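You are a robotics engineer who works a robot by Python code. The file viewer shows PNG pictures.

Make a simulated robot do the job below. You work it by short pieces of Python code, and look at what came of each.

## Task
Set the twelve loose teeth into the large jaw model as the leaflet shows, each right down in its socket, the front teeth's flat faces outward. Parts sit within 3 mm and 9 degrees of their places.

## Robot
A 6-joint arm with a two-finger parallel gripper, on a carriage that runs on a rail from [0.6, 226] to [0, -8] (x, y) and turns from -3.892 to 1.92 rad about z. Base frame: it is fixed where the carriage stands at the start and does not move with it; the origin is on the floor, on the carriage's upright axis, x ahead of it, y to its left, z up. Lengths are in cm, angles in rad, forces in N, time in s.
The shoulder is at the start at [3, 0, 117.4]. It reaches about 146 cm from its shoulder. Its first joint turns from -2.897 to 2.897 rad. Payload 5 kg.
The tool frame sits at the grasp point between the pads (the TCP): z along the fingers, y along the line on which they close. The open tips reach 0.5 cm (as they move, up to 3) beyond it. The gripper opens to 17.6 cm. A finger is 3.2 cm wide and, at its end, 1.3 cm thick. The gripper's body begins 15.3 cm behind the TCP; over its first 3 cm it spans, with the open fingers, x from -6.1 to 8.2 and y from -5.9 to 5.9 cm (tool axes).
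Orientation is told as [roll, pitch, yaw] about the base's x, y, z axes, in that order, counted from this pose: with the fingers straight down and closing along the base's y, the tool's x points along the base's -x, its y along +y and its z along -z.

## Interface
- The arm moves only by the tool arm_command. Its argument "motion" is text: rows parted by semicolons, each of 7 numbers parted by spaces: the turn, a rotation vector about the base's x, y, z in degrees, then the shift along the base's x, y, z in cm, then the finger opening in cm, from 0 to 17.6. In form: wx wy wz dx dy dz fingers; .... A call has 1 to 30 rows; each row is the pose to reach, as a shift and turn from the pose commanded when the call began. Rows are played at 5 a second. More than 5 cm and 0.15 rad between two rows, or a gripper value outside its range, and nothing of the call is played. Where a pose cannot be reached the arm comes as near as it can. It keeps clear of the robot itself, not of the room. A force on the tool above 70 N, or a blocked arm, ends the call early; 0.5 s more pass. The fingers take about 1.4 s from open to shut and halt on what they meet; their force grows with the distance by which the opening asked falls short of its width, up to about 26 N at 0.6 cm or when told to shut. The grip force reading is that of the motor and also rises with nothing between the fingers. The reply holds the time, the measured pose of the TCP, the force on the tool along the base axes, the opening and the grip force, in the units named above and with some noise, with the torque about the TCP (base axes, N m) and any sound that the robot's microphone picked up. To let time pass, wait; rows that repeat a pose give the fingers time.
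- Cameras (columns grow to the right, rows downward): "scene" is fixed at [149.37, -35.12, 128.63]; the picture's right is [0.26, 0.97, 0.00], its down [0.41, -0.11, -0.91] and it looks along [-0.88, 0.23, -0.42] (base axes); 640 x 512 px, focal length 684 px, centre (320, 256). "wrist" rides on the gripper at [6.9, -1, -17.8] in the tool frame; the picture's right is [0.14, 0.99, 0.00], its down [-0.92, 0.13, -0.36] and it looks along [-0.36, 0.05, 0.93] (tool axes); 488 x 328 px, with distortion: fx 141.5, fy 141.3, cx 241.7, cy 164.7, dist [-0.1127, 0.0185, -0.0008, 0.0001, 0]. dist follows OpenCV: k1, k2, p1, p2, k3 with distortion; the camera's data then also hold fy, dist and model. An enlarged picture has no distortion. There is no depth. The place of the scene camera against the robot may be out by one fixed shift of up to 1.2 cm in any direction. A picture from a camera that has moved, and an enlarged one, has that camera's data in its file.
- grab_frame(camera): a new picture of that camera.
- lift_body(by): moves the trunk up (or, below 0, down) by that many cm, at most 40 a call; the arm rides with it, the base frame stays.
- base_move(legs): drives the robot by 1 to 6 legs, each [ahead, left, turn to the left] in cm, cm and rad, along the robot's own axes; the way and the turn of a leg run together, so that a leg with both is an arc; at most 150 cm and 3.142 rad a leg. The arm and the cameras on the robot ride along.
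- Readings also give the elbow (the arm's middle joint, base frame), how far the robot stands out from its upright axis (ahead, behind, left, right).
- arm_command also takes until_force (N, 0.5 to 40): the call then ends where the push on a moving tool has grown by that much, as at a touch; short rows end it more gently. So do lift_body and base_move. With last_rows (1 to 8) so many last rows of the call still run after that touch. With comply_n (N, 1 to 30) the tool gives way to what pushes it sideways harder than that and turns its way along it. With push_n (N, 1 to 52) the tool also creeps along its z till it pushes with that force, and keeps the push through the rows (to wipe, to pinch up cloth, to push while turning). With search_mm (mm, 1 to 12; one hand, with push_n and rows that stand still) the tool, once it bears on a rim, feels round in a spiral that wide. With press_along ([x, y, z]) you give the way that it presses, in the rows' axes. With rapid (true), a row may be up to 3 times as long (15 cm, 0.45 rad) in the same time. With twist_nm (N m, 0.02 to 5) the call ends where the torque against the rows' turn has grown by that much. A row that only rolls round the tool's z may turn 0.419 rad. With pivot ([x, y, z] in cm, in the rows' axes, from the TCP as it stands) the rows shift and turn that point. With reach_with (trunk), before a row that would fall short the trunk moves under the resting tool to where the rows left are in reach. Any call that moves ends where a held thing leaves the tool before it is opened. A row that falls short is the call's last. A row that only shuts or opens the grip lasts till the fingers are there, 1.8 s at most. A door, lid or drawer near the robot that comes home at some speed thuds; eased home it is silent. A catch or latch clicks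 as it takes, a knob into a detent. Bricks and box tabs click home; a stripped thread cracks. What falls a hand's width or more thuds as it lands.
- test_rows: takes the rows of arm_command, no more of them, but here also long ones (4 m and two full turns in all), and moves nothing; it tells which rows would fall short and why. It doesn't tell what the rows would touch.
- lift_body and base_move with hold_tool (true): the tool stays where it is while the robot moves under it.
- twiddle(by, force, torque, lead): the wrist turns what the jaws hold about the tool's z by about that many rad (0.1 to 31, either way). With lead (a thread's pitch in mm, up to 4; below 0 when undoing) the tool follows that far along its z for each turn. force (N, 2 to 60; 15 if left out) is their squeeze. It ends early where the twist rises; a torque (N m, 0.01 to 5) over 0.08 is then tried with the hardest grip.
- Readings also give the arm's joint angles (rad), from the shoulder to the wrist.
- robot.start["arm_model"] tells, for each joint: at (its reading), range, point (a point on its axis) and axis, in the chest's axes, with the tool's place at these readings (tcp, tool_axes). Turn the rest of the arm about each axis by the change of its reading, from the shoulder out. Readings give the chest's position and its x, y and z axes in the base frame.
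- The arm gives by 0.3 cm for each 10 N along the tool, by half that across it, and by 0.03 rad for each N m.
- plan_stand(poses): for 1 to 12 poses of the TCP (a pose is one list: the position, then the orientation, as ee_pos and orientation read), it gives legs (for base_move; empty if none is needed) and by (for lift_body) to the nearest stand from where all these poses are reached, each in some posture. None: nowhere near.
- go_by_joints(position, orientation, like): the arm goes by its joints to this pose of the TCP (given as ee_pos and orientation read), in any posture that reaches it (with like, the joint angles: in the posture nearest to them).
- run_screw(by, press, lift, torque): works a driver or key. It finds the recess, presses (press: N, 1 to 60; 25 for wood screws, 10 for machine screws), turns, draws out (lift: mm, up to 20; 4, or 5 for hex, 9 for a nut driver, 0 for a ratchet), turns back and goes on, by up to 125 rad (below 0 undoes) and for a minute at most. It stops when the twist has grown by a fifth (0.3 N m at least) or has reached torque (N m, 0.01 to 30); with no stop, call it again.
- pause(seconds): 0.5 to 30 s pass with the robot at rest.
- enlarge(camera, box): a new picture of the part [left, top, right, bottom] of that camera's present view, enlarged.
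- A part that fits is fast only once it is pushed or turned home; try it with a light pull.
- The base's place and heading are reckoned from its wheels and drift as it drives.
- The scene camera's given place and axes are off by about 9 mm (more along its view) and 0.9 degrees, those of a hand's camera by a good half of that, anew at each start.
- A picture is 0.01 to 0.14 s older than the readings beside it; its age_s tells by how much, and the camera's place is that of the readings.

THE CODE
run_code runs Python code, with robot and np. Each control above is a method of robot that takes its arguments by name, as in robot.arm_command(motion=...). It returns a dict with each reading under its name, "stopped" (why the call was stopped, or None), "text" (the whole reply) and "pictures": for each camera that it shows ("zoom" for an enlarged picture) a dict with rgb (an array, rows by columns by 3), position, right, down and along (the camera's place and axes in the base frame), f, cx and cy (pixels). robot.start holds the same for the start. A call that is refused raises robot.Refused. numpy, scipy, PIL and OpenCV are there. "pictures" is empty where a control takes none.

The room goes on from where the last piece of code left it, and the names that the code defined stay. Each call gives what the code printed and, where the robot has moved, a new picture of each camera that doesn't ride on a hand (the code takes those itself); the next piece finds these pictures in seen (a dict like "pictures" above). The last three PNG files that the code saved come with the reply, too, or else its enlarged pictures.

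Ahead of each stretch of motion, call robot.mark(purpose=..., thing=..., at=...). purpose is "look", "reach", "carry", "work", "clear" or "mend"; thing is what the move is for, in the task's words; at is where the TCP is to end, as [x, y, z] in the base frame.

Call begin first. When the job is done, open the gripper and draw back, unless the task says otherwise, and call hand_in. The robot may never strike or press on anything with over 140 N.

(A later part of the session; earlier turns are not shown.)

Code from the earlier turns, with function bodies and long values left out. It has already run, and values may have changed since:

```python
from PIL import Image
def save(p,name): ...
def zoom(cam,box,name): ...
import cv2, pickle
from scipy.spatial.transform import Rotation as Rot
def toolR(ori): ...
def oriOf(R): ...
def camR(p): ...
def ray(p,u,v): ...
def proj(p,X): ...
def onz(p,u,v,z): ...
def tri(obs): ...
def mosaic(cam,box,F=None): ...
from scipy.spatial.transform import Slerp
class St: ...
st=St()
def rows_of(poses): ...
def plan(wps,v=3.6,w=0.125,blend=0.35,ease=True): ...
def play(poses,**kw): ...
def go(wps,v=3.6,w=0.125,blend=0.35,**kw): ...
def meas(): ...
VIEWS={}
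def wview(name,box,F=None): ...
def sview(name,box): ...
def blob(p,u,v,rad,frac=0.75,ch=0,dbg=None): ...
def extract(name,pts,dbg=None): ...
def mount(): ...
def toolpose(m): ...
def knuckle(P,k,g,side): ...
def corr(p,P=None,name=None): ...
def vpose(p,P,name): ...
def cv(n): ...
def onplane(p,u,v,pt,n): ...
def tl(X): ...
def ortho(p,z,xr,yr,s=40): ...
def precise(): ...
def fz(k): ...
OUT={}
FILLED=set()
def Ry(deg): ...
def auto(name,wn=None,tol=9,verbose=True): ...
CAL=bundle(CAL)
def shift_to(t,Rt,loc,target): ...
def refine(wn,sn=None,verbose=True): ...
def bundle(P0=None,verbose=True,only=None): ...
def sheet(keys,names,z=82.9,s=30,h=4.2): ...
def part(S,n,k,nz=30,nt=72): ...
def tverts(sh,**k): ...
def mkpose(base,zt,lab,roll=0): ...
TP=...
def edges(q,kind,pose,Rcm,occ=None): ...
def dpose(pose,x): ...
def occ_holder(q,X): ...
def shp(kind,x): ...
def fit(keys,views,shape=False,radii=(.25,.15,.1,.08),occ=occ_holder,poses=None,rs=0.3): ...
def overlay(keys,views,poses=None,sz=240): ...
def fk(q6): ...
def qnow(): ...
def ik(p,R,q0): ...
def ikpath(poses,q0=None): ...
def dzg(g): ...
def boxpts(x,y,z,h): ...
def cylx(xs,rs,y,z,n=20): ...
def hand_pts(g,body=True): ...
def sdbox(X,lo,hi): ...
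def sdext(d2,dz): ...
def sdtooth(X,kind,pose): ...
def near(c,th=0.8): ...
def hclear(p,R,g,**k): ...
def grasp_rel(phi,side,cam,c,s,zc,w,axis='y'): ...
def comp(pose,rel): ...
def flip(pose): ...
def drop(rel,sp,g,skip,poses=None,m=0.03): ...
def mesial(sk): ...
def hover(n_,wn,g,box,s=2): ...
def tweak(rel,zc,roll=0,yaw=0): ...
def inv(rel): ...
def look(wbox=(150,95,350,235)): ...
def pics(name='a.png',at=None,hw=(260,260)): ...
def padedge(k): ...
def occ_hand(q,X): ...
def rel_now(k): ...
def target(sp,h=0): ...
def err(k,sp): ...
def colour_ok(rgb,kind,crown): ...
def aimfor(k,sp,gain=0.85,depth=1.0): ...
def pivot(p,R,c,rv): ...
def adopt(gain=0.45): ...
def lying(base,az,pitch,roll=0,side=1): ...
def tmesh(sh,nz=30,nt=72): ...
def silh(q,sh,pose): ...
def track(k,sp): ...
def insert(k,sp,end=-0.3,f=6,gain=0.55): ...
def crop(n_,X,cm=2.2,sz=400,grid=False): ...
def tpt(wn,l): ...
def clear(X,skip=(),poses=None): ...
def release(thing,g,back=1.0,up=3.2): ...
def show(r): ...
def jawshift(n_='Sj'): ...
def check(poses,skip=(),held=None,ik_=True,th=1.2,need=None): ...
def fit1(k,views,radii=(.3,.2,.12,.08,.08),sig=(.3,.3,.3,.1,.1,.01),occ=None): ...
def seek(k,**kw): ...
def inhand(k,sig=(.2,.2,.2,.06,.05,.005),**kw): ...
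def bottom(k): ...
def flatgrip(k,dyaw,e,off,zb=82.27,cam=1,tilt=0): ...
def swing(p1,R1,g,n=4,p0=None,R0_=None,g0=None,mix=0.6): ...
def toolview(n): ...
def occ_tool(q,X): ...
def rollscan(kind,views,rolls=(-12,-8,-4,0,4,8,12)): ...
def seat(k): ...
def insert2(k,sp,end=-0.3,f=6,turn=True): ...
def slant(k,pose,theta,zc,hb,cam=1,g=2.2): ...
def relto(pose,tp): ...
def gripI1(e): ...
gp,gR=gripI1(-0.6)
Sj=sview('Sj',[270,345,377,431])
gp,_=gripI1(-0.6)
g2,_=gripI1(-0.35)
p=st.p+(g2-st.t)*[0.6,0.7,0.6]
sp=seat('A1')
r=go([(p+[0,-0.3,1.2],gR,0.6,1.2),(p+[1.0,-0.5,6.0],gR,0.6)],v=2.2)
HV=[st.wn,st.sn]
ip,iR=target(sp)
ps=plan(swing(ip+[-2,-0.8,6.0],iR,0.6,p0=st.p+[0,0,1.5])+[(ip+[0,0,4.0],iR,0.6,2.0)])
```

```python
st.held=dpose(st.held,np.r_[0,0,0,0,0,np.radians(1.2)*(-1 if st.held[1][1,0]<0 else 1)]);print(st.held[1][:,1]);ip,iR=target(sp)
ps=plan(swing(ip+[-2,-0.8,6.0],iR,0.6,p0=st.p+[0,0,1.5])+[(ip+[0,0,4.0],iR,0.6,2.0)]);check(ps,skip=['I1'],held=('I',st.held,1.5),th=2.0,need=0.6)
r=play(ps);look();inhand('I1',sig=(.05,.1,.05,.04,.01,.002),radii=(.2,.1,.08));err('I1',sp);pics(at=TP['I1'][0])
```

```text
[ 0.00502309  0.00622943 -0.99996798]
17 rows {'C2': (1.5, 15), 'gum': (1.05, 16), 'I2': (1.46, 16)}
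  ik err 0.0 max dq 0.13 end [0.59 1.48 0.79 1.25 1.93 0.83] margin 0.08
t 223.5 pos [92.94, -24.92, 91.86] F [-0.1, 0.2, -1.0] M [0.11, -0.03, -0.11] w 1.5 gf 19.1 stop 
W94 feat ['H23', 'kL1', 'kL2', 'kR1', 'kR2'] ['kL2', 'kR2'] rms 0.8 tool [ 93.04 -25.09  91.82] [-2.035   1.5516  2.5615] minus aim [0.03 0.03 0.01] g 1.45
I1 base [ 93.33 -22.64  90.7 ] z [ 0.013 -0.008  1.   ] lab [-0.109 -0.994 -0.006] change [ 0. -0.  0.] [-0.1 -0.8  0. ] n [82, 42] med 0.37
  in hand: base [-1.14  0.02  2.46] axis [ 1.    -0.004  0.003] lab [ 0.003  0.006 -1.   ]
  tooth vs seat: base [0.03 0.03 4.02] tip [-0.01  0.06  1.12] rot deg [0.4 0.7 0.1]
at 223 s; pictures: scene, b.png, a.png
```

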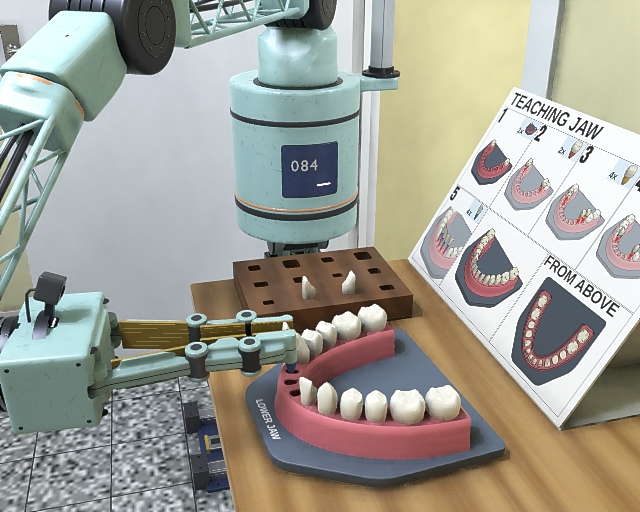

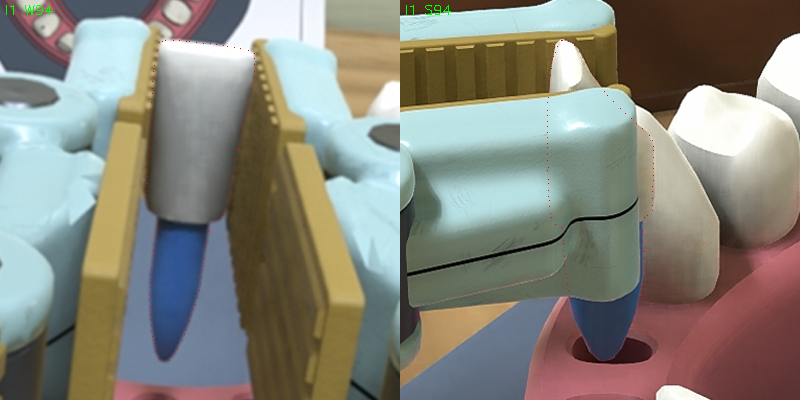

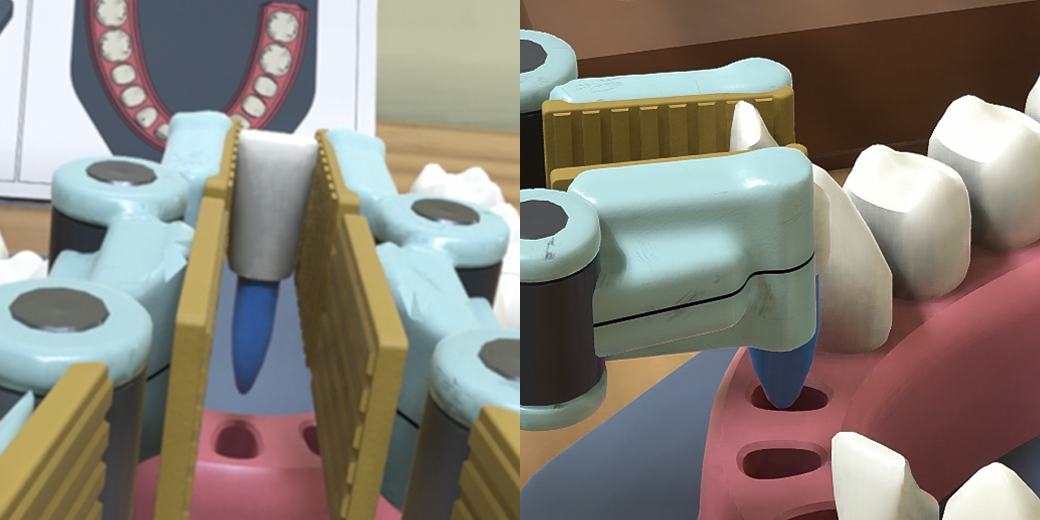

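```python
q=cv(st.wn);uv=proj(q,[*CAL['A1'],CAL['zS'][0]]);b=blob(VIEWS[st.wn],*uv,45,0.8);print(uv,None if b is None else b[0]-uv)
assert b is not None and abs(b[0][0]-uv[0])<5
r=insert2('I1',sp,end=0.25,f=5)
```

```text
[580.91240858 622.4064176 ] None
Traceback (most recent call last):
  File "code99", line 3, in <module>
    assert b is not None and abs(b[0][0]-uv[0])<5
           ^^^^^^^^^^^^^^^^^^^^^^^^^^^^^^^^^^^^^^
AssertionError
at 223 s; pictures: none, as the robot has not moved
```

```python
def sockview(keys,X,cm=2.2):
    out=[]
    for n_ in(st.wn,st.sn):
        c=crop(n_,X,cm,500);im=c['rgb']
        for k in keys:
            for u,v in proj(c,np.c_[OUT[k]+CAL[k],np.full(len(OUT[k]),CAL['zS'][0])])[::2]: cv2.circle(im,(int(round(u)),int(round(v))),1,(0,255,0),-1)
        out.append(im)
    Image.fromarray(np.hstack(out)).save('c.png')
sockview(['A1','B1','A2'],sp[0]+[0,0,0.5])
```

```text
at 223 s; pictures: c.png
```

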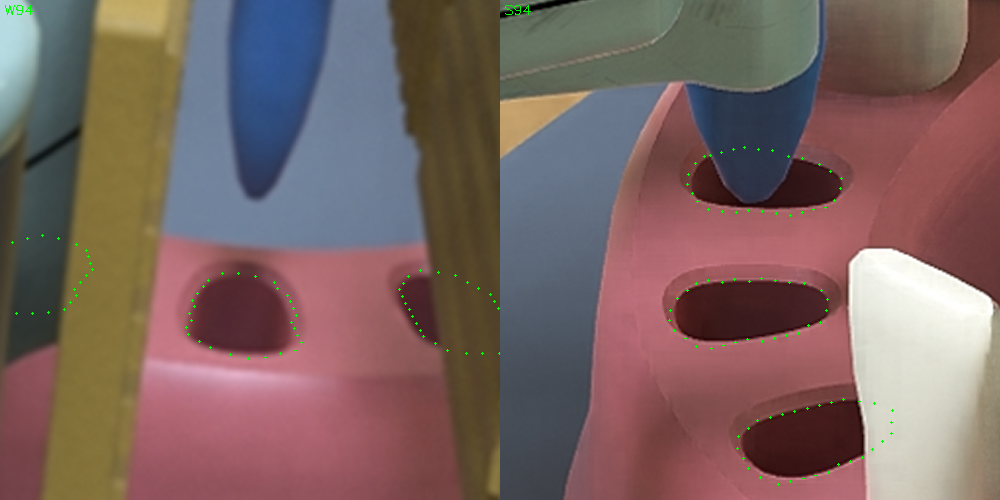

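```python
r=insert2('I1',sp,end=0.25,f=5)
```

```text
t 224.9 pos [93.05, -25.12, 89.71] F [-1.1, 0.3, 0.3] M [0.03, -0.01, 0.02] w 1.5 gf 19.4 stop 
W95 feat ['H23', 'kL1', 'kL2', 'kR1', 'kR2'] ['kL2', 'kR2'] rms 0.68 tool [ 93.1  -25.23  89.67] [-1.8509  1.5528  2.7454] minus aim [ 0.09 -0.08 -0.02] g 1.45
  tooth vs seat: base [ 0.08 -0.1   1.86] tip [ 0.04 -0.09 -1.04] rot deg [0.2 0.8 0.1]
t 226.3 pos [93.03, -25.02, 88.27] F [0.1, -0.3, 2.2] M [0.03, -0.09, 0.01] w 1.5 gf 20.2 stop 
W96 feat ['H23', 'kL1', 'kL2', 'kR1', 'kR2'] ['kL2', 'kR2'] rms 0.71 tool [ 92.99 -25.12  88.23] [-1.91    1.5517  2.687 ] minus aim [ 0.03 -0.03  0.14] g 1.45
  tooth vs seat: base [-0.02  0.    0.42] tip [-0.06  0.02 -2.48] rot deg [0.3 0.8 0.1]
at 226 s; pictures: scene, b.png, a.png
```

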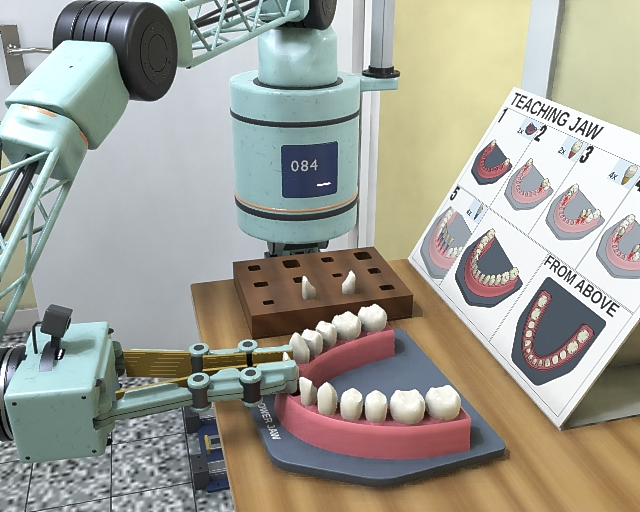

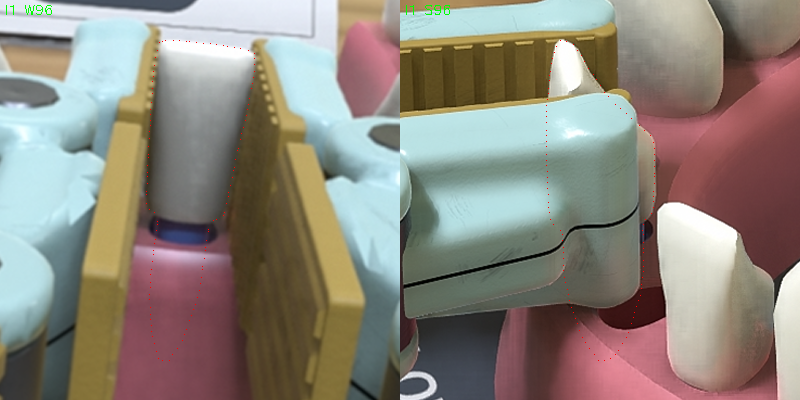

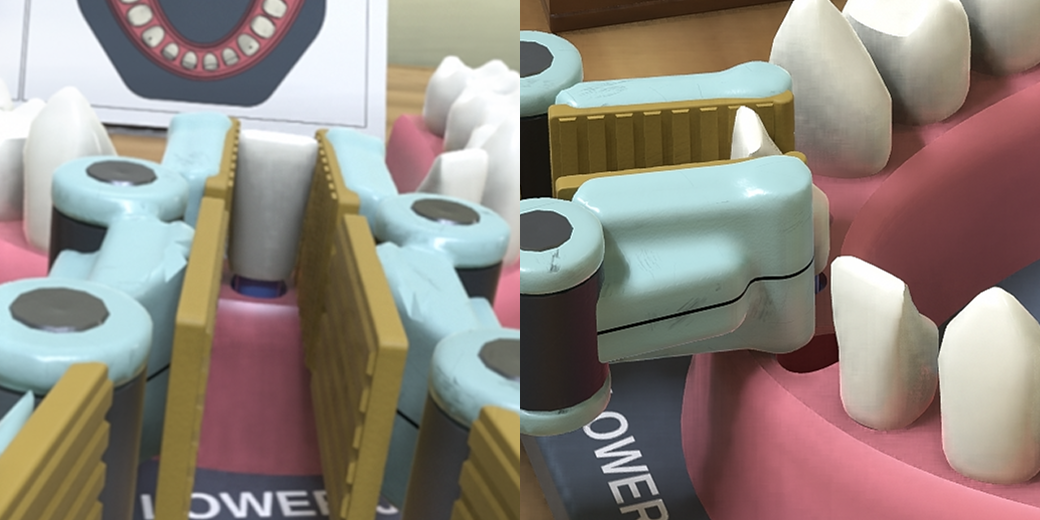

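```python
st.p=st.p+[0,0,0.2]
r=release('second incisor',2.1,back=2.0,up=3.8)
TP['I1']=sp;FILLED.add('A1')
for k,l in(('I3',-1),('I4',1)): TP[k]=mkpose([*TP[k][0][:2],85.58],[0,0,1],[0.003*l,l,0])
rel3=grasp_rel(35,-1,1,0.36,-1.22,0.95,1.7);gp,gR=comp(TP['I3'],rel3);print(near(hclear(gp,gR,2.5),2),near(hclear(*comp(seat('A2'),rel3),1.7),1))
for phi,s in((18,-.8),(22,-.95),(26,-1.1),(32,-1.2)):
    rel4=grasp_rel(phi,1,1,0.36,s,0.95,1.7);a=comp(TP['I4'],rel4);b=comp(seat('B1'),rel4);sl=Slerp([0,1],Rot.from_matrix([a[1],b[1]]))
    Q,E=ikpath([(a[0]+(b[0]-a[0])*u+[0,0,6],sl(u).as_matrix()) for u in np.linspace(0,1,24)]+[b],np.array([0.1,.8,1.6,0,1,0]));print(phi,drop(rel4,seat('B1'),1.7,['I4'],None,0.),Q[-1].round(2),Q[:,4].min().round(2),Q[:,5].max().round(2),np.abs(np.diff(Q,axis=0)).max().round(2),E.max().round(2))
robot.mark(purpose='reach',thing='third incisor',at=gp.tolist())
ps=plan(swing(gp+[1.5,-0.8,5.5],gR,2.5,p0=st.p+[0,0,2.5])+[(gp+[0,0,3.2],gR,2.5,2.0)]);check(ps,th=2,need=0.6)
r=play(ps);look();seek('I3',radii=(.12,.08),sig=(.1,.1,.05,.01,.01,.002));pics()
Sj=sview('Sj',[270,335,377,421]);save(Sj,'c.png')
```

```text
3 rows {'gum': (-0.03, 0), 'C2': (0.87, 0), 'I1': (0.22, 1), 'I2': (0.9, 0)}
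t 228.0 pos [92.88, -26.91, 92.02] F [-0.7, -0.1, -0.7] M [0.1, 0.0, -0.08] w 2.04 gf 0.0 stop 
{'holder': 0.38, 'I3': 0.4, 'I4': 1.5} {'C2': -0.02, 'I1': 0.31, 'gum': 0.4, 'P4': 0.86}
18 0.5 [0.3  0.88 1.58 0.39 0.45 2.25] 0.45 2.31 0.17 0.0
22 0.4 [0.31 0.87 1.63 0.59 0.38 2.04] 0.38 2.15 0.18 0.0
26 0.25 [0.32 0.86 1.68 0.86 0.33 1.76] 0.33 1.93 0.16 0.0
32 0.05 [0.35 0.85 1.75 1.38 0.32 1.24] 0.32 1.48 0.24 0.0
18 rows {'C2': (1.75, 0), 'I1': (1.35, 0), 'I3': (0.89, 17), 'I4': (1.54, 17)}
  ik err 0.0 max dq 0.1 end [ 0.17  0.97  1.4  -0.1   1.37 -0.12] margin 0.0
t 232.0 pos [74.74, -15.71, 92.25] F [0.1, -0.3, 0.3] M [-0.01, 0.01, -0.02] w 2.33 gf 0.1 stop 
W97 feat ['H00', 'H02', 'H10', 'H12', 'H23', 'H13', 'H11', 'kL1', 'kL2', 'kR1', 'kR2'] ['kL1', 'kL2', 'kR1', 'kR2'] rms 0.47 tool [ 74.76 -15.77  92.26] [-0.0065  0.6147 -0.0035] minus aim [ 0.15  0.06 -0.17] g 2.34
I3 base [ 74.19 -15.82  85.58] z [-0.004 -0.003  1.   ] lab [-0.003 -1.    -0.003] change [-0.01  0.    0.  ] [-0.2  0.2 -0. ] n [67, 52] med 0.31
at 232 s; pictures: scene, b.png, a.png, c.png
```

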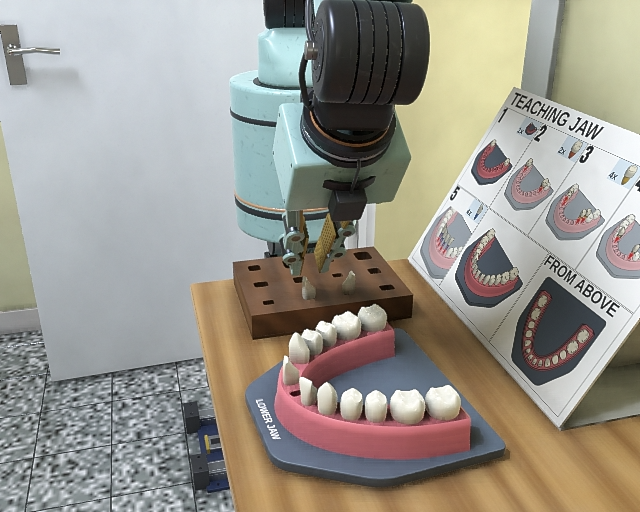

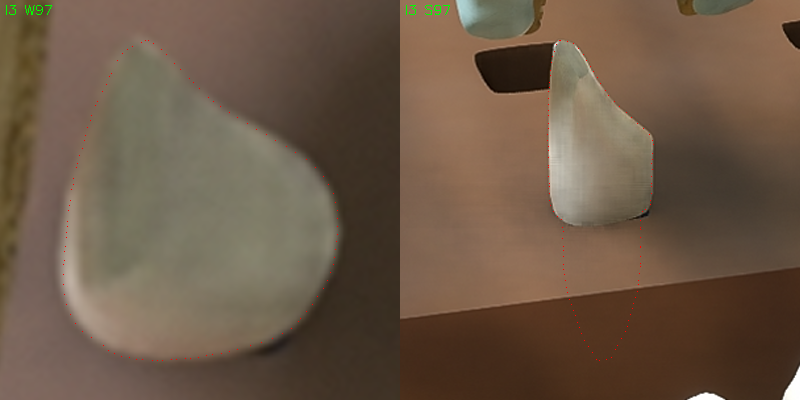

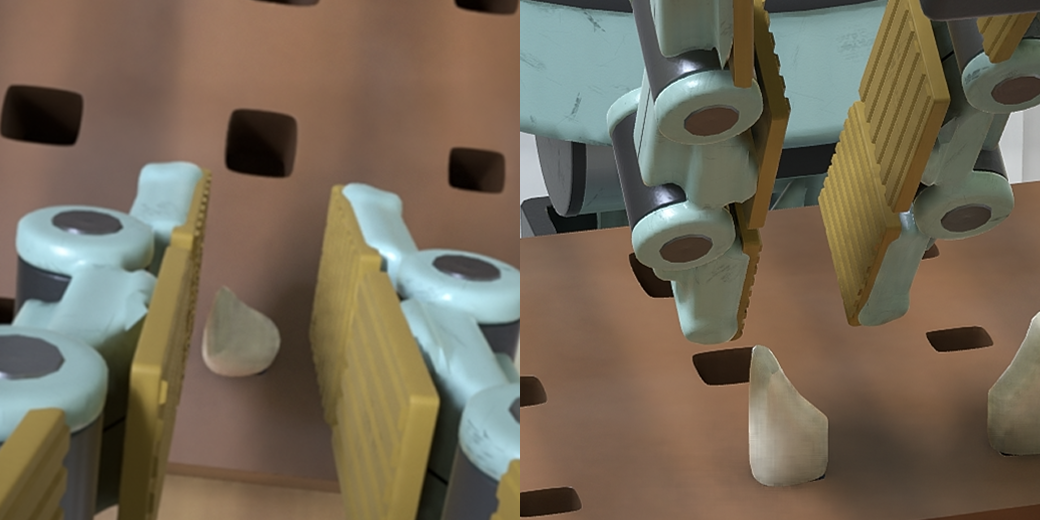

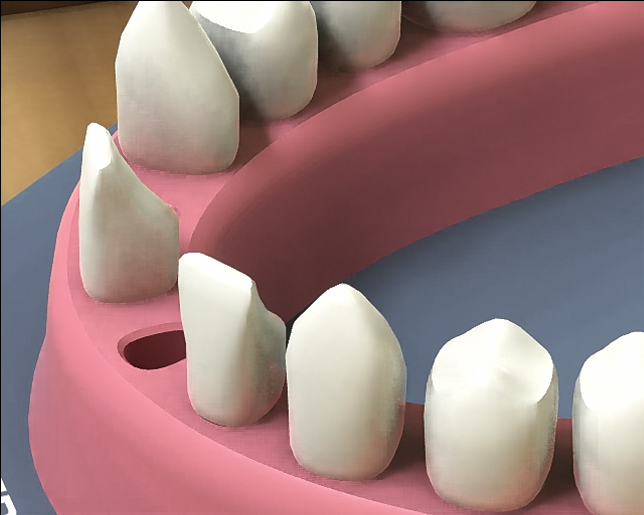

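```python
gp,_=comp(TP['I3'],rel3);gp=gp+[0.08,0,-0.03];adopt()
r=go([(gp+[0,0,2.4],gR,2.5),(gp+[0,0,1.2],gR,2.5),(gp,gR,2.5,0.5)],v=0.9,until_force=4)
look();print(st.t-gp,near(hclear(st.t,st.Rt,2.34),1),padedge('I3'))
assert np.abs(st.t-gp).max()<0.25 and not r['stopped']
p=st.p+(gp-st.t)*0.55
r=play([(p,gR,1.95),(p,gR,0.8),(p,gR,0.8)])
look();st.held=rel_now('I3');inhand('I3',sig=(.1,.1,.05,.05,.05,.02));print(padedge('I3'))
assert 1.55<r['grip_width']<1.95
sp=seat('A2');ip,iR=target(sp)
robot.mark(purpose='carry',thing='third incisor',at=ip.tolist())
r=go([(p+[0,0,2.0],gR,0.8,1.0),(p+[0,0,5.0],gR,0.8)],v=2.0);look();inhand('I3',sig=(.1,.1,.1,.05,.05,.03));HV=[st.wn,st.sn];pics()
```

```text
t 233.9 pos [74.74, -15.86, 89.48] F [0.3, 0.3, -0.1] M [0.0, 0.0, 0.04] w 2.33 gf 0.0 stop 
W98 feat ['H00', 'H02', 'H10', 'H12', 'H23', 'H13', 'H11', 'kL1', 'kL2', 'kR1', 'kR2'] ['kL1', 'kL2', 'kR1', 'kR2'] rms 0.46 tool [ 74.74 -15.82  89.38] [-0.005   0.6127 -0.004 ] minus aim [0.07 0.02 0.18] g 2.34
[0.07243983 0.01932648 0.17612286] {'I3': 0.32, 'holder': 0.52} [array([2.45, 1.16, 2.33]), array([ 2.45, -1.17,  2.31]), array([-0.16,  1.17,  0.48]), array([-0.16, -1.16,  0.46])]
t 234.8 pos [74.6, -15.8, 89.26] F [-0.8, -1.2, 1.9] M [-0.04, 0.02, 0.02] w 1.73 gf 18.8 stop 
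W99 feat ['H00', 'H02', 'H10', 'H12', 'H20', 'H23', 'H13', 'H11', 'kL1', 'kL2', 'kR1', 'kR2'] ['kL1', 'kL2', 'kR1', 'kR2'] rms 0.42 tool [ 74.65 -15.79  89.26] [-0.0033  0.6135 -0.0027] minus aim [0.02 0.05 0.15] g 1.62
I3 base [ 74.17 -15.83  85.58] z [-0.014  0.006  1.   ] lab [-0.004 -1.     0.006] change [-0.02 -0.    0.  ] [ 0.5  0.6 -0. ] n [3, 9] med 0.08
  in hand: base [-1.73 -0.03  3.28] axis [ 0.587  0.003 -0.81 ] lab [ 0.004 -1.    -0.001]
[array([2.5 , 0.85, 2.22]), array([ 2.5 , -0.88,  2.23]), array([-0.09,  0.84,  0.34]), array([-0.09, -0.89,  0.35])]
t 236.3 pos [74.53, -15.8, 94.05] F [0.7, -1.0, -0.7] M [0.01, 0.03, -0.01] w 1.73 gf 18.5 stop 
W100 feat ['H00', 'H02', 'H10', 'H12', 'H23', 'H13', 'H11', 'kL1', 'kL2', 'kR1', 'kR2'] ['kL1', 'kL2', 'kR1', 'kR2'] rms 0.57 tool [ 74.62 -15.87  94.17] [-0.0042  0.6123 -0.0044] minus aim [-0.01 -0.02  0.06] g 1.62
I3 base [ 74.2  -15.83  90.45] z [ 0.008 -0.     1.   ] lab [-0.003 -1.    -0.   ] change [ 0.06  0.08 -0.04] [-0.4 -1.3  0.1] n [8, 64] med 0.19
  in hand: base [-1.8   0.05  3.28] axis [ 0.568 -0.004 -0.823] lab [-0.001 -1.     0.004]
at 236 s; pictures: scene, b.png, a.png
```

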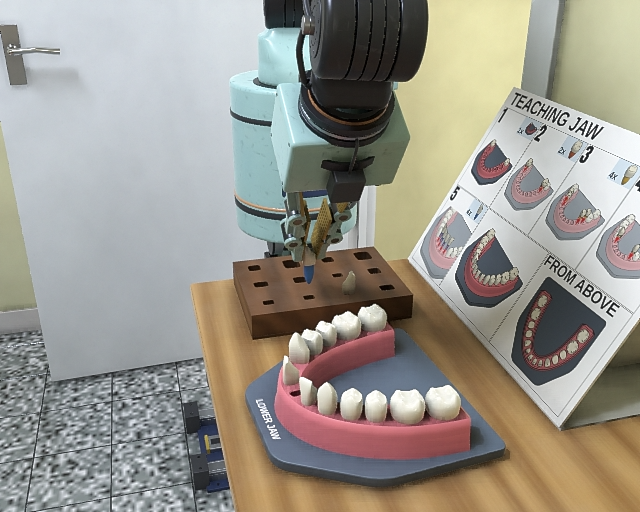

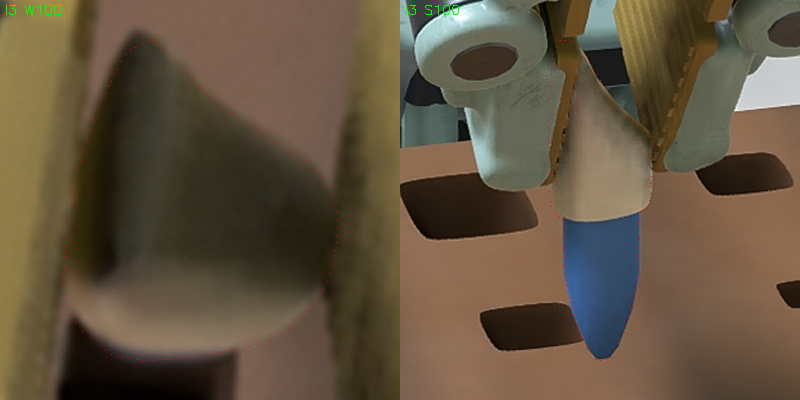

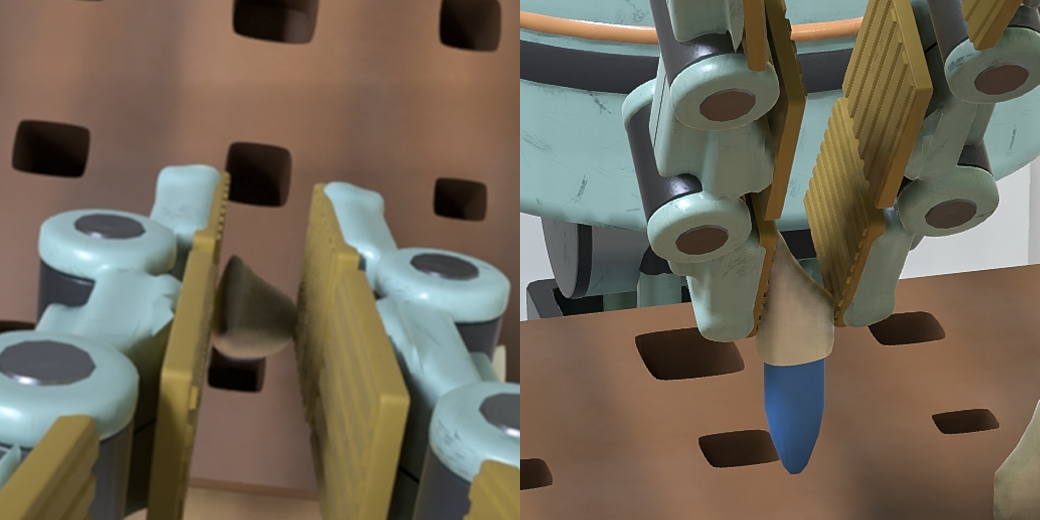

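```python
st.held=mkpose([-1.76,0.02,3.28],[0.576,0,-0.817],[0.001,-1,0.002]);ip,iR=target(sp);print(near(hclear(ip,iR,1.7,skip=['I3']),1))
ps=plan([(st.p+[2.5,-1,2.5],gR,0.8),(ip+[-5,1.2,7.6],iR,0.8),(ip+[0,0,7.3],iR,0.8),(ip+[0,0,6.2],iR,0.8,1.2),(ip+[0,0,4.0],iR,0.8,1.5)],blend=0.2);check(ps,skip=['I3'],held=('I',st.held,1.7),th=2.0,need=0.6)
r=play(ps);track('I3',sp);sockview(['B1','A2'],sp[0]+[0.8,0,1.5],3.5)
```

```text
{'C2': 0.0, 'I1': 0.33, 'gum': 0.44, 'P4': 0.91}
10 rows {'gum': (1.05, 9), 'P4': (1.51, 9), 'C2': (1.11, 9), 'I1': (0.97, 9)}
  ik err 0.0 max dq 0.23 end [0.28 1.31 0.53 0.1  1.91 0.18] margin 0.07
t 238.6 pos [91.9, -22.4, 94.33] F [-0.4, 0.2, -0.1] M [0.01, 0.07, 0.02] w 1.73 gf 19.3 stop 
W101 feat ['H20', 'B1', 'kL1', 'kL2', 'kR1', 'kR2'] ['kL1', 'kL2', 'kR1', 'kR2'] rms 0.5 tool [ 91.95 -22.39  94.42] [-0.0009  0.6216 -0.4493] minus aim [ 0.11 -0.07  0.04] g 1.62
  tooth vs seat: base [ 0.09 -0.06  4.05] tip [ 0.07 -0.05  1.15] rot deg [0.1 0.4 0.3]
at 239 s; pictures: scene, b.png, a.png, c.png
```

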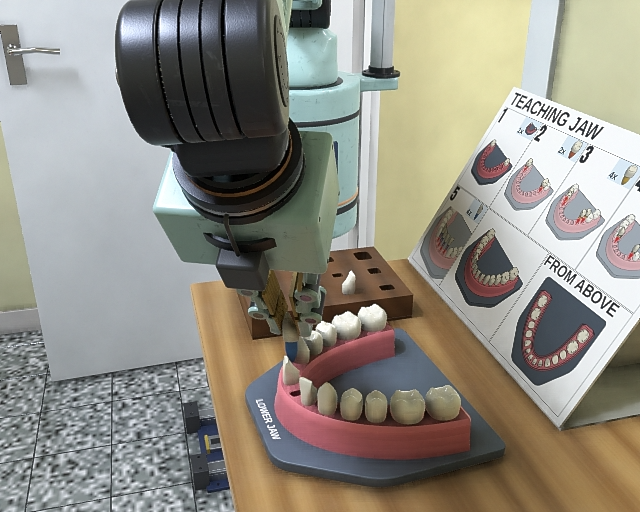

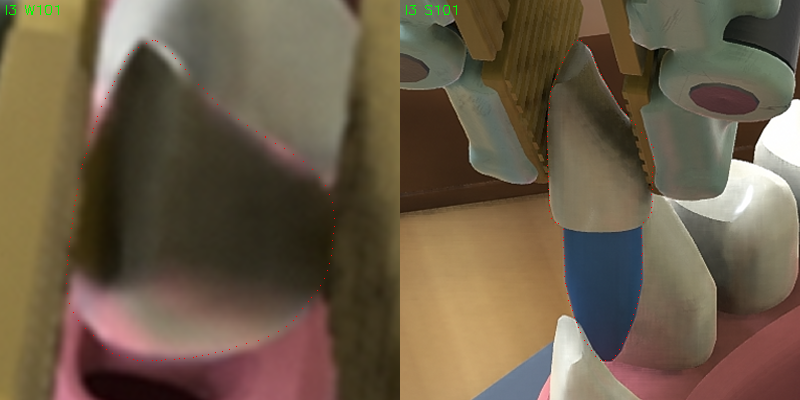

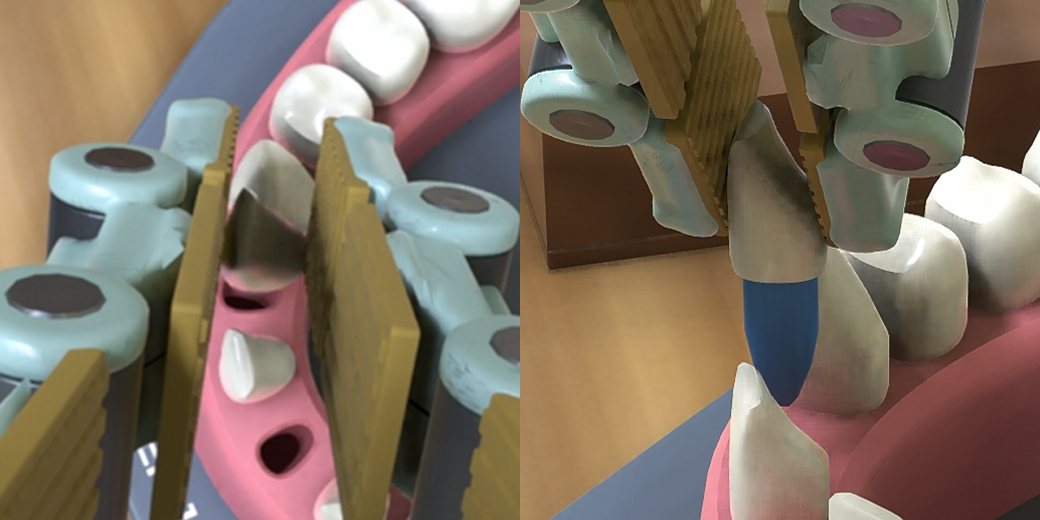

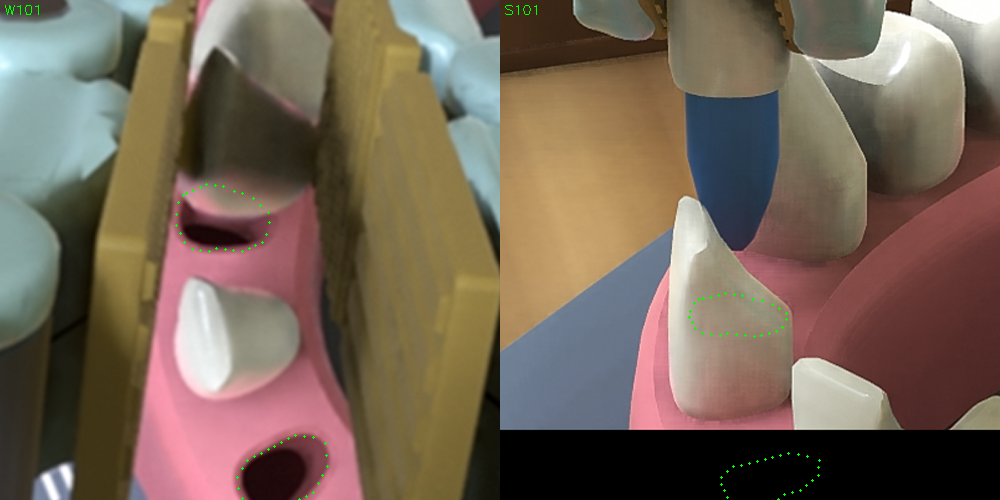

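```python
r=insert2('I3',sp,end=0.1,f=5)
print(r['text'])
```

```text
t 240.1 pos [91.68, -22.26, 92.23] F [1.0, 0.3, -0.5] M [0.0, 0.07, 0.0] w 1.73 gf 18.8 stop 
W102 feat ['H20', 'kL1', 'kL2', 'kR1', 'kR2'] ['kL2', 'kR1', 'kR2'] rms 0.86 tool [ 91.84 -22.35  92.2 ] [ 2.000e-04  6.131e-01 -4.492e-01] minus aim [ 0.05 -0.07 -0.03] g 1.62
  tooth vs seat: base [ 0.01 -0.04  1.82] tip [ 0.01 -0.04 -1.08] rot deg [-0.  -0.1  0.2]
t 241.7 pos [91.64, -22.08, 90.75] F [0.0, -0.3, 0.7] M [-0.04, 0.05, 0.02] w 1.73 gf 18.9 stop 
W103 feat ['kL1', 'kL2', 'kR1', 'kR2'] ['kL2', 'kR1', 'kR2'] rms 0.42 tool [ 91.82 -22.25  90.59] [-0.0012  0.6116 -0.4495] minus aim [0.03 0.01 0.08] g 1.63
  tooth vs seat: base [-0.01  0.05  0.21] tip [-0.    0.05 -2.69] rot deg [-0.1 -0.1  0.3]
time_s: 241.7
ee_pos: [91.64, -22.08, 90.75]
orientation: [-0.001, 0.613, -0.45]
ft_force: [0.0, -0.3, 0.7]
ft_torque: [-0.04, 0.05, 0.02]
grip_width: 1.73
gripper_force: 18.9
joint angles: [0.281, 1.335, 0.0, 0.553, 0.101, 1.859, 0.168]
elbow: [64.58, -17.67, 128.01]
joints allow a turn about the tool's z of: [2.793, -3.142]
trunk travel left (down, up): [-14.1, 20.9]
robot x, y, heading: [-0.35, 0.31, 0.002]
stands out: [115.3, 24.7, 249.1, 36.5]
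chest position: [0.01, 0.02, 117.4]
chest axes: [[1.0, 0.0, -0.0001], [0.0, 1.0, 0.0], [0.0001, 0.0, 1.0]]
at 242 s; pictures: scene, b.png, a.png
```

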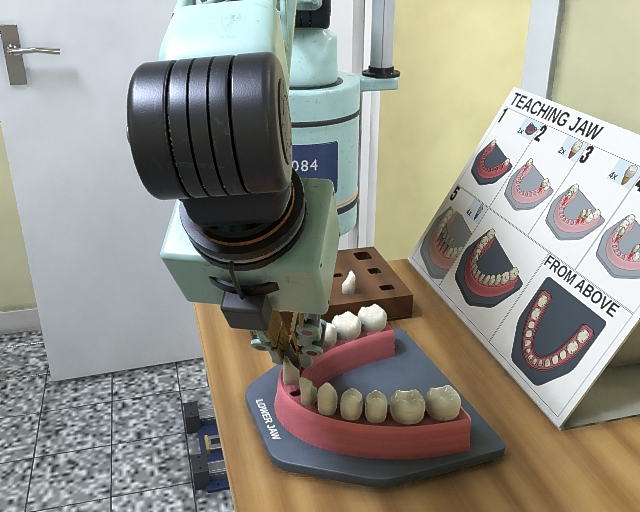

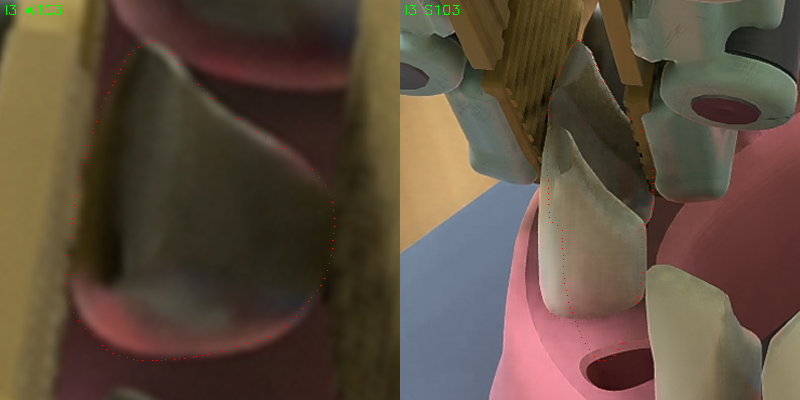

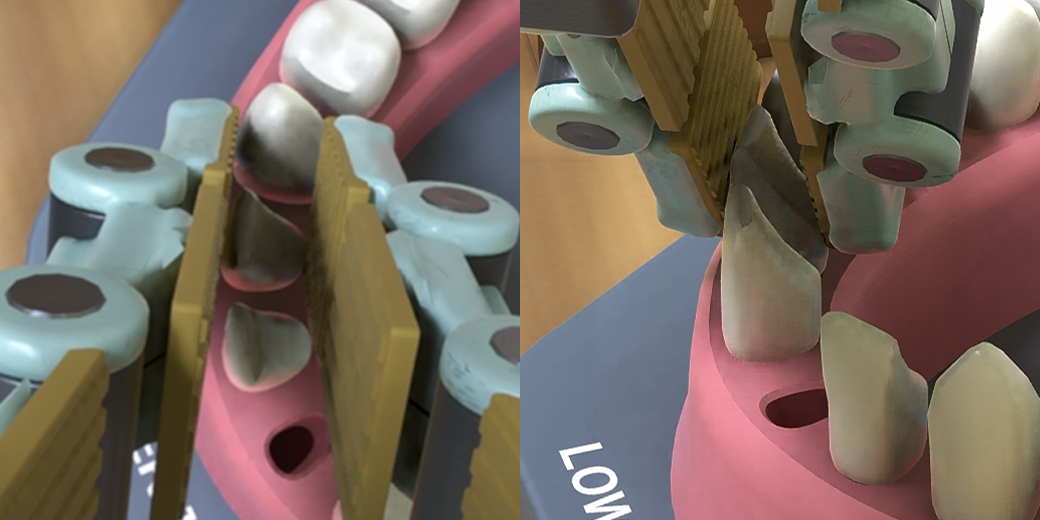

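```python
r=release('third incisor',2.4,back=0.3,up=3.6)
TP['I3']=sp;FILLED.add('A2');st.held=None
look();overlay(['I3'],{'I3':[st.wn,st.sn]},sz=400).save('b.png');pics(at=TP['I3'][0])
```

```text
3 rows {'gum': (0.53, 0), 'P4': (0.87, 0), 'C2': (0.28, 0), 'I1': (0.66, 0), 'I3': (0.33, 0)}
t 243.3 pos [91.91, -22.49, 94.53] F [-1.4, 0.0, -0.5] M [-0.02, -0.02, -0.02] w 2.43 gf 0.1 stop 
W104 feat ['H20', 'B1', 'kL1', 'kL2', 'kR1', 'kR2'] ['kL1', 'kL2', 'kR1', 'kR2'] rms 0.79 tool [ 91.92 -22.56  94.56] [ 1.000e-04  6.085e-01 -4.480e-01] minus aim [-0.02 -0.23  0.21] g 2.42
at 243 s; pictures: scene, b.png, a.png
```

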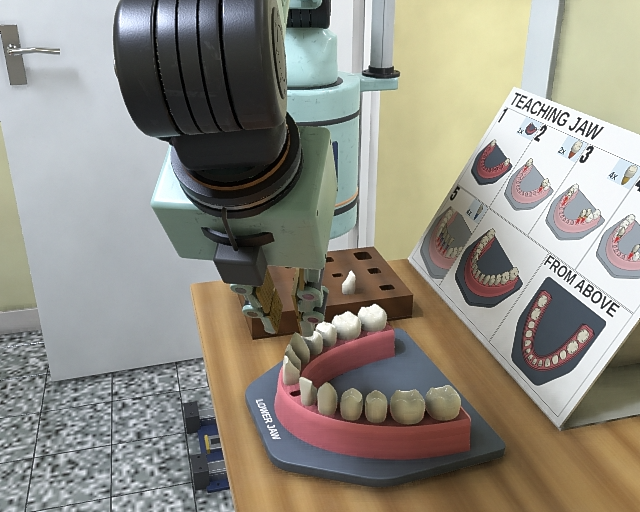

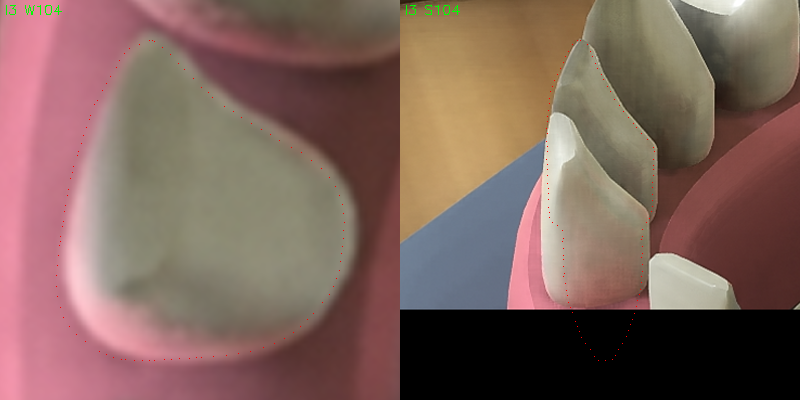

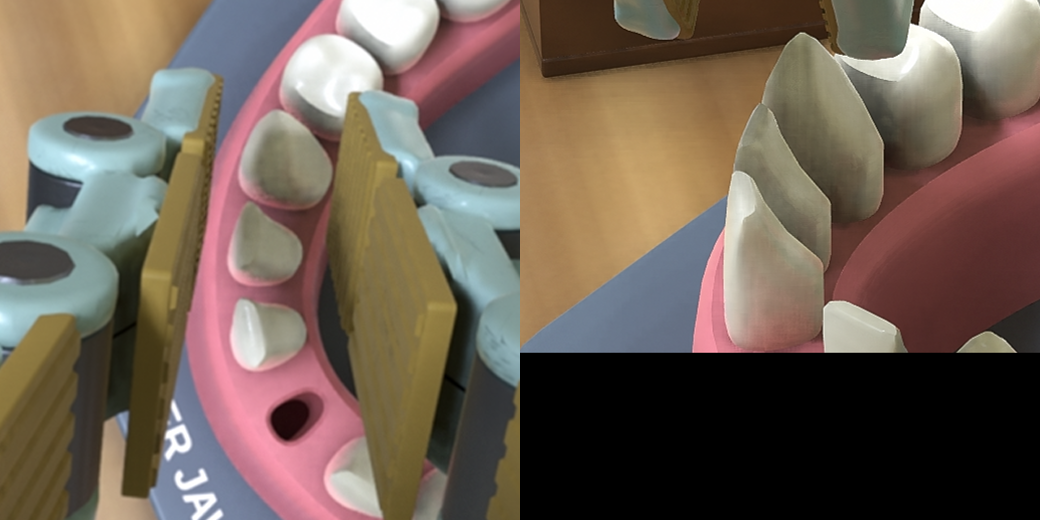

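```python
sp=seat('B1')
print(TP['I4'],sp)
for phi,s in [(22,-0.95),(26,-1.1),(30,-1.15),(32,-1.2)]:
    rel4=grasp_rel(phi,1,1,0.36,s,0.95,1.7)
    gp,gR=comp(TP['I4'],rel4);tp,tR=comp(sp,rel4)
    print(phi,s,gp.round(2),gR[:,2].round(2),tp.round(2),tR[:,2].round(2),'drop',drop(rel4,sp,1.7,('I4',)),{k:round(v,2) for k,v in hclear(tp,tR,1.7,skip=('I4',)).items() if v<1})
    ps=plan(swing(gp+[0,0,5],gR,2.5)+[(gp+[0,0,3.2],gR,2.5,1.5)])
    check(ps)
    Q,E=ikpath([(p,R) for p,R,g in ps]) 
    print(Q[:,5].min(),Q[-1].round(2))
```

```text
(array([ 74.22974231, -10.46871156,  85.58      ]), array([[ 0.9999955 ,  0.00299999,  0.        ],
       [-0.00299999,  0.9999955 ,  0.        ],
       [ 0.        ,  0.        ,  1.        ]])) (array([ 95.2511233 , -22.51826776,  86.68      ]), array([[-0.96501649,  0.26218918,  0.        ],
       [-0.26218918, -0.96501649,  0.        ],
       [ 0.        ,  0.        ,  1.        ]]))
22 -0.95 [ 74.27 -10.47  89.16] [-0.37  0.   -0.93] [ 95.22 -22.53  90.26] [ 0.36  0.1  -0.93] drop 0.45 {'gum': 0.33, 'C1': 0.46, 'I1': 0.39, 'I2': -0.2}
9 rows {'I4': (0.87, 8)}
  ik err 0.0 max dq 0.23 end [ 0.12  0.85  1.62 -0.05  1.06 -0.09] margin 0.2
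-0.08734707672748594 [ 0.12  0.85  1.62 -0.05  1.06 -0.09]
26 -1.1 [ 74.32 -10.47  89.21] [-0.44  0.   -0.9 ] [ 95.17 -22.54  90.31] [ 0.42  0.11 -0.9 ] drop 0.3 {'gum': 0.36, 'C1': 0.47, 'I1': 0.38, 'I2': -0.12}
9 rows {'I4': (0.88, 8)}
  ik err 0.0 max dq 0.22 end [ 0.12  0.88  1.56 -0.06  1.15 -0.08] margin 0.19
-0.08376356497232754 [ 0.12  0.88  1.56 -0.06  1.15 -0.08]
30 -1.15 [ 74.46 -10.47  89.23] [-0.5   0.   -0.87] [ 95.03 -22.58  90.33] [ 0.48  0.13 -0.87] drop 0.15 {'gum': 0.37, 'C1': 0.52, 'I1': 0.36, 'I2': -0.04}
9 rows {'I4': (0.88, 8)}
  ik err 0.0 max dq 0.2 end [ 0.12  0.91  1.5  -0.06  1.25 -0.08] margin 0.18
-0.08109101134170585 [ 0.12  0.91  1.5  -0.06  1.25 -0.08]
32 -1.2 [ 74.51 -10.47  89.24] [-0.53  0.   -0.85] [ 94.98 -22.59  90.34] [ 0.51  0.14 -0.85] drop 0.1 {'gum': 0.39, 'C1': 0.56, 'I1': 0.36, 'I2': -0.01}
9 rows {'I4': (0.89, 8)}
  ik err 0.0 max dq 0.2 end [ 0.12  0.93  1.47 -0.06  1.29 -0.08] margin 0.17
-0.08006778203740876 [ 0.12  0.93  1.47 -0.06  1.29 -0.08]
at 243 s; pictures: none, as the robot has not moved
```

```python
rel4=grasp_rel(27,1,1,0.36,-1.12,0.95,1.7)
gp,gR=comp(TP['I4'],rel4);tp,tR=comp(sp,rel4)
ps=plan(swing(gp+[0,0,5],gR,2.5)+[(gp+[0,0,3.2],gR,2.5,1.5)])
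check(ps,need=0.6)
Q,E=ikpath(ps)
sl=Slerp([0,1],Rot.from_matrix([gR,tR]))
Q2,E2=ikpath([(gp+[0,0,6]+(tp+[0,0,7.3]-gp-[0,0,6])*s,sl(s).as_matrix()) for s in np.linspace(0,1,25)]+[(tp+[0,0,3],tR),(tp,tR)],Q[-1])
print(Q2[[0,12,-3,-1]].round(2),E2.max())
robot.mark(purpose='reach',thing='fourth incisor',at=gp.tolist())
r=play(ps);look();seek('I4',sig=(.1,.1,.05,.01,.01,.002))
overlay(['I4'],{'I4':[st.wn,st.sn]},sz=400).save('b.png');pics(at=TP['I4'][0]);print(TP['I4'][0])
```

```text
9 rows {'I4': (0.88, 8)}
  ik err 0.0 max dq 0.21 end [ 0.12  0.89  1.55 -0.06  1.18 -0.08] margin 0.19
[[ 0.12  0.86  1.54 -0.06  1.21 -0.08]
 [ 0.36  0.87  1.47  0.47  1.08  0.8 ]
 [ 0.33  0.77  1.68  0.74  0.38  1.89]
 [ 0.33  0.86  1.69  0.94  0.32  1.68]] 3.5793098820047064e-06
t 245.6 pos [74.35, -10.64, 92.38] F [0.0, 0.3, -0.1] M [0.04, 0.02, -0.01] w 2.4 gf 0.1 stop 
W105 feat ['H00', 'H02', 'H10', 'H12', 'H20', 'H13', 'H11', 'kL1', 'kL2', 'kR1', 'kR2'] ['kL1', 'kL2', 'kR1', 'kR2'] rms 0.85 tool [ 74.48 -10.56  92.4 ] [-0.0076  0.4715 -0.0038] minus aim [ 0.14 -0.09 -0.02] g 2.42
I4 base [ 74.24 -10.46  85.59] z [-0.014  0.01   1.   ] lab [ 0.003  1.    -0.01 ] change [0.01 0.01 0.01] [-0.5 -0.8 -0. ] n [121, 58] med 0.45
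[ 74.23683193 -10.45610443  85.58909367]
at 246 s; pictures: scene, b.png, a.png
```

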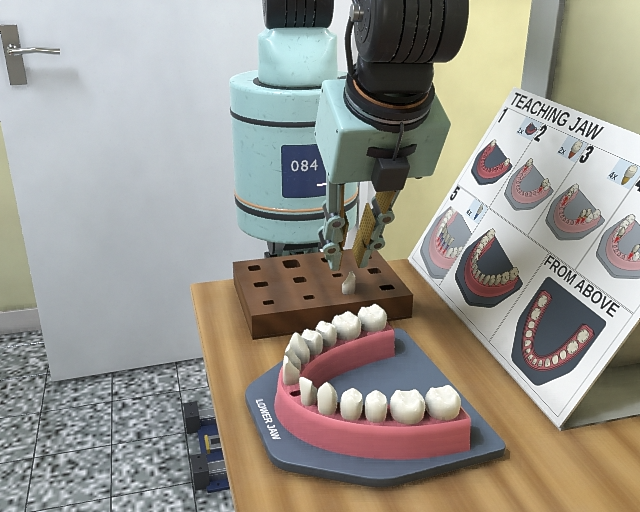

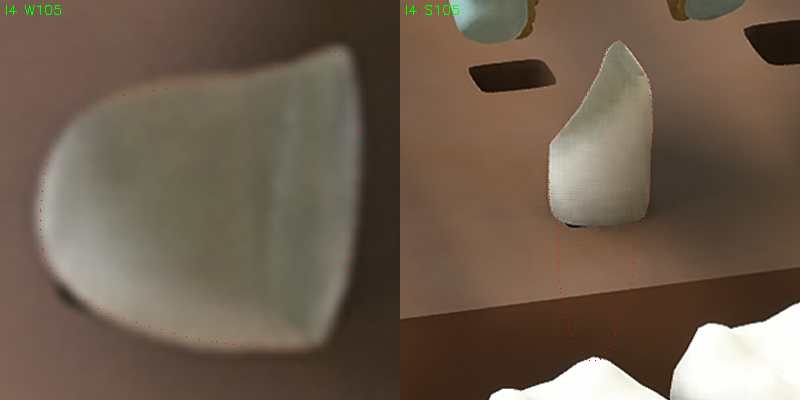

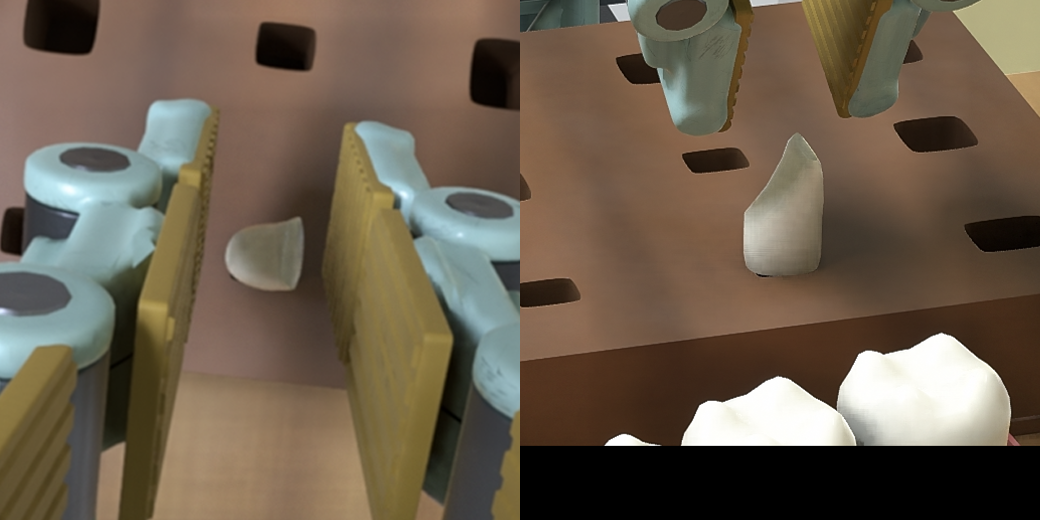

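```python
R4=Rot.from_euler('z',-0.003).as_matrix();TP['I4']=(np.array([74.235,-10.46,85.585]),R4)
gp,gR=comp(TP['I4'],rel4)
adopt()
r=go([(gp+[0,0,1.0],gR,2.5,1.2),(gp,gR,2.5,0.6)],until_force=4)
look();print('rel',rel_now('I4')[0].round(2),'wanted',inv(rel4)[0].round(2))
d=rel_now('I4')[0]-inv(rel4)[0]
if not r['stopped'] and np.abs(d).max()<0.17:
    p=st.p.copy();R_=st.R
    r=play([(p,R_,1.95),(p,R_,0.8),(p,R_,0.8)]);look();print('rel',rel_now('I4')[0].round(2))
overlay(['I4'],{'I4':[st.wn,st.sn]},sz=400).save('b.png');pics(at=TP['I4'][0])
```

```text
t 247.5 pos [74.27, -10.45, 89.24] F [0.1, 1.0, 0.4] M [0.04, 0.01, 0.0] w 2.4 gf 0.0 stop 
W106 feat ['H00', 'H02', 'H10', 'H12', 'H20', 'H13', 'H11', 'kL1', 'kL2', 'kR1', 'kR2'] ['kL1', 'kL2', 'kR1', 'kR2'] rms 0.53 tool [ 74.42 -10.52  89.23] [-0.0072  0.4753 -0.0046] minus aim [ 0.07 -0.06 -0.  ] g 2.42
rel [-1.51  0.08  3.32] wanted [-1.55  0.    3.3 ]
t 248.6 pos [74.28, -10.41, 89.25] F [0.1, -1.1, 0.1] M [0.01, 0.02, 0.0] w 1.68 gf 20.6 stop 
W107 feat ['H00', 'H02', 'H10', 'H12', 'H20', 'H13', 'H11', 'kL1', 'kL2', 'kR1', 'kR2'] ['kL1', 'kL2', 'kR1', 'kR2'] rms 0.55 tool [ 74.43 -10.48  89.24] [-0.0063  0.4747 -0.0046] minus aim [ 0.08 -0.02  0.02] g 1.62
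rel [-1.5   0.04  3.34]
at 249 s; pictures: scene, b.png, a.png
```

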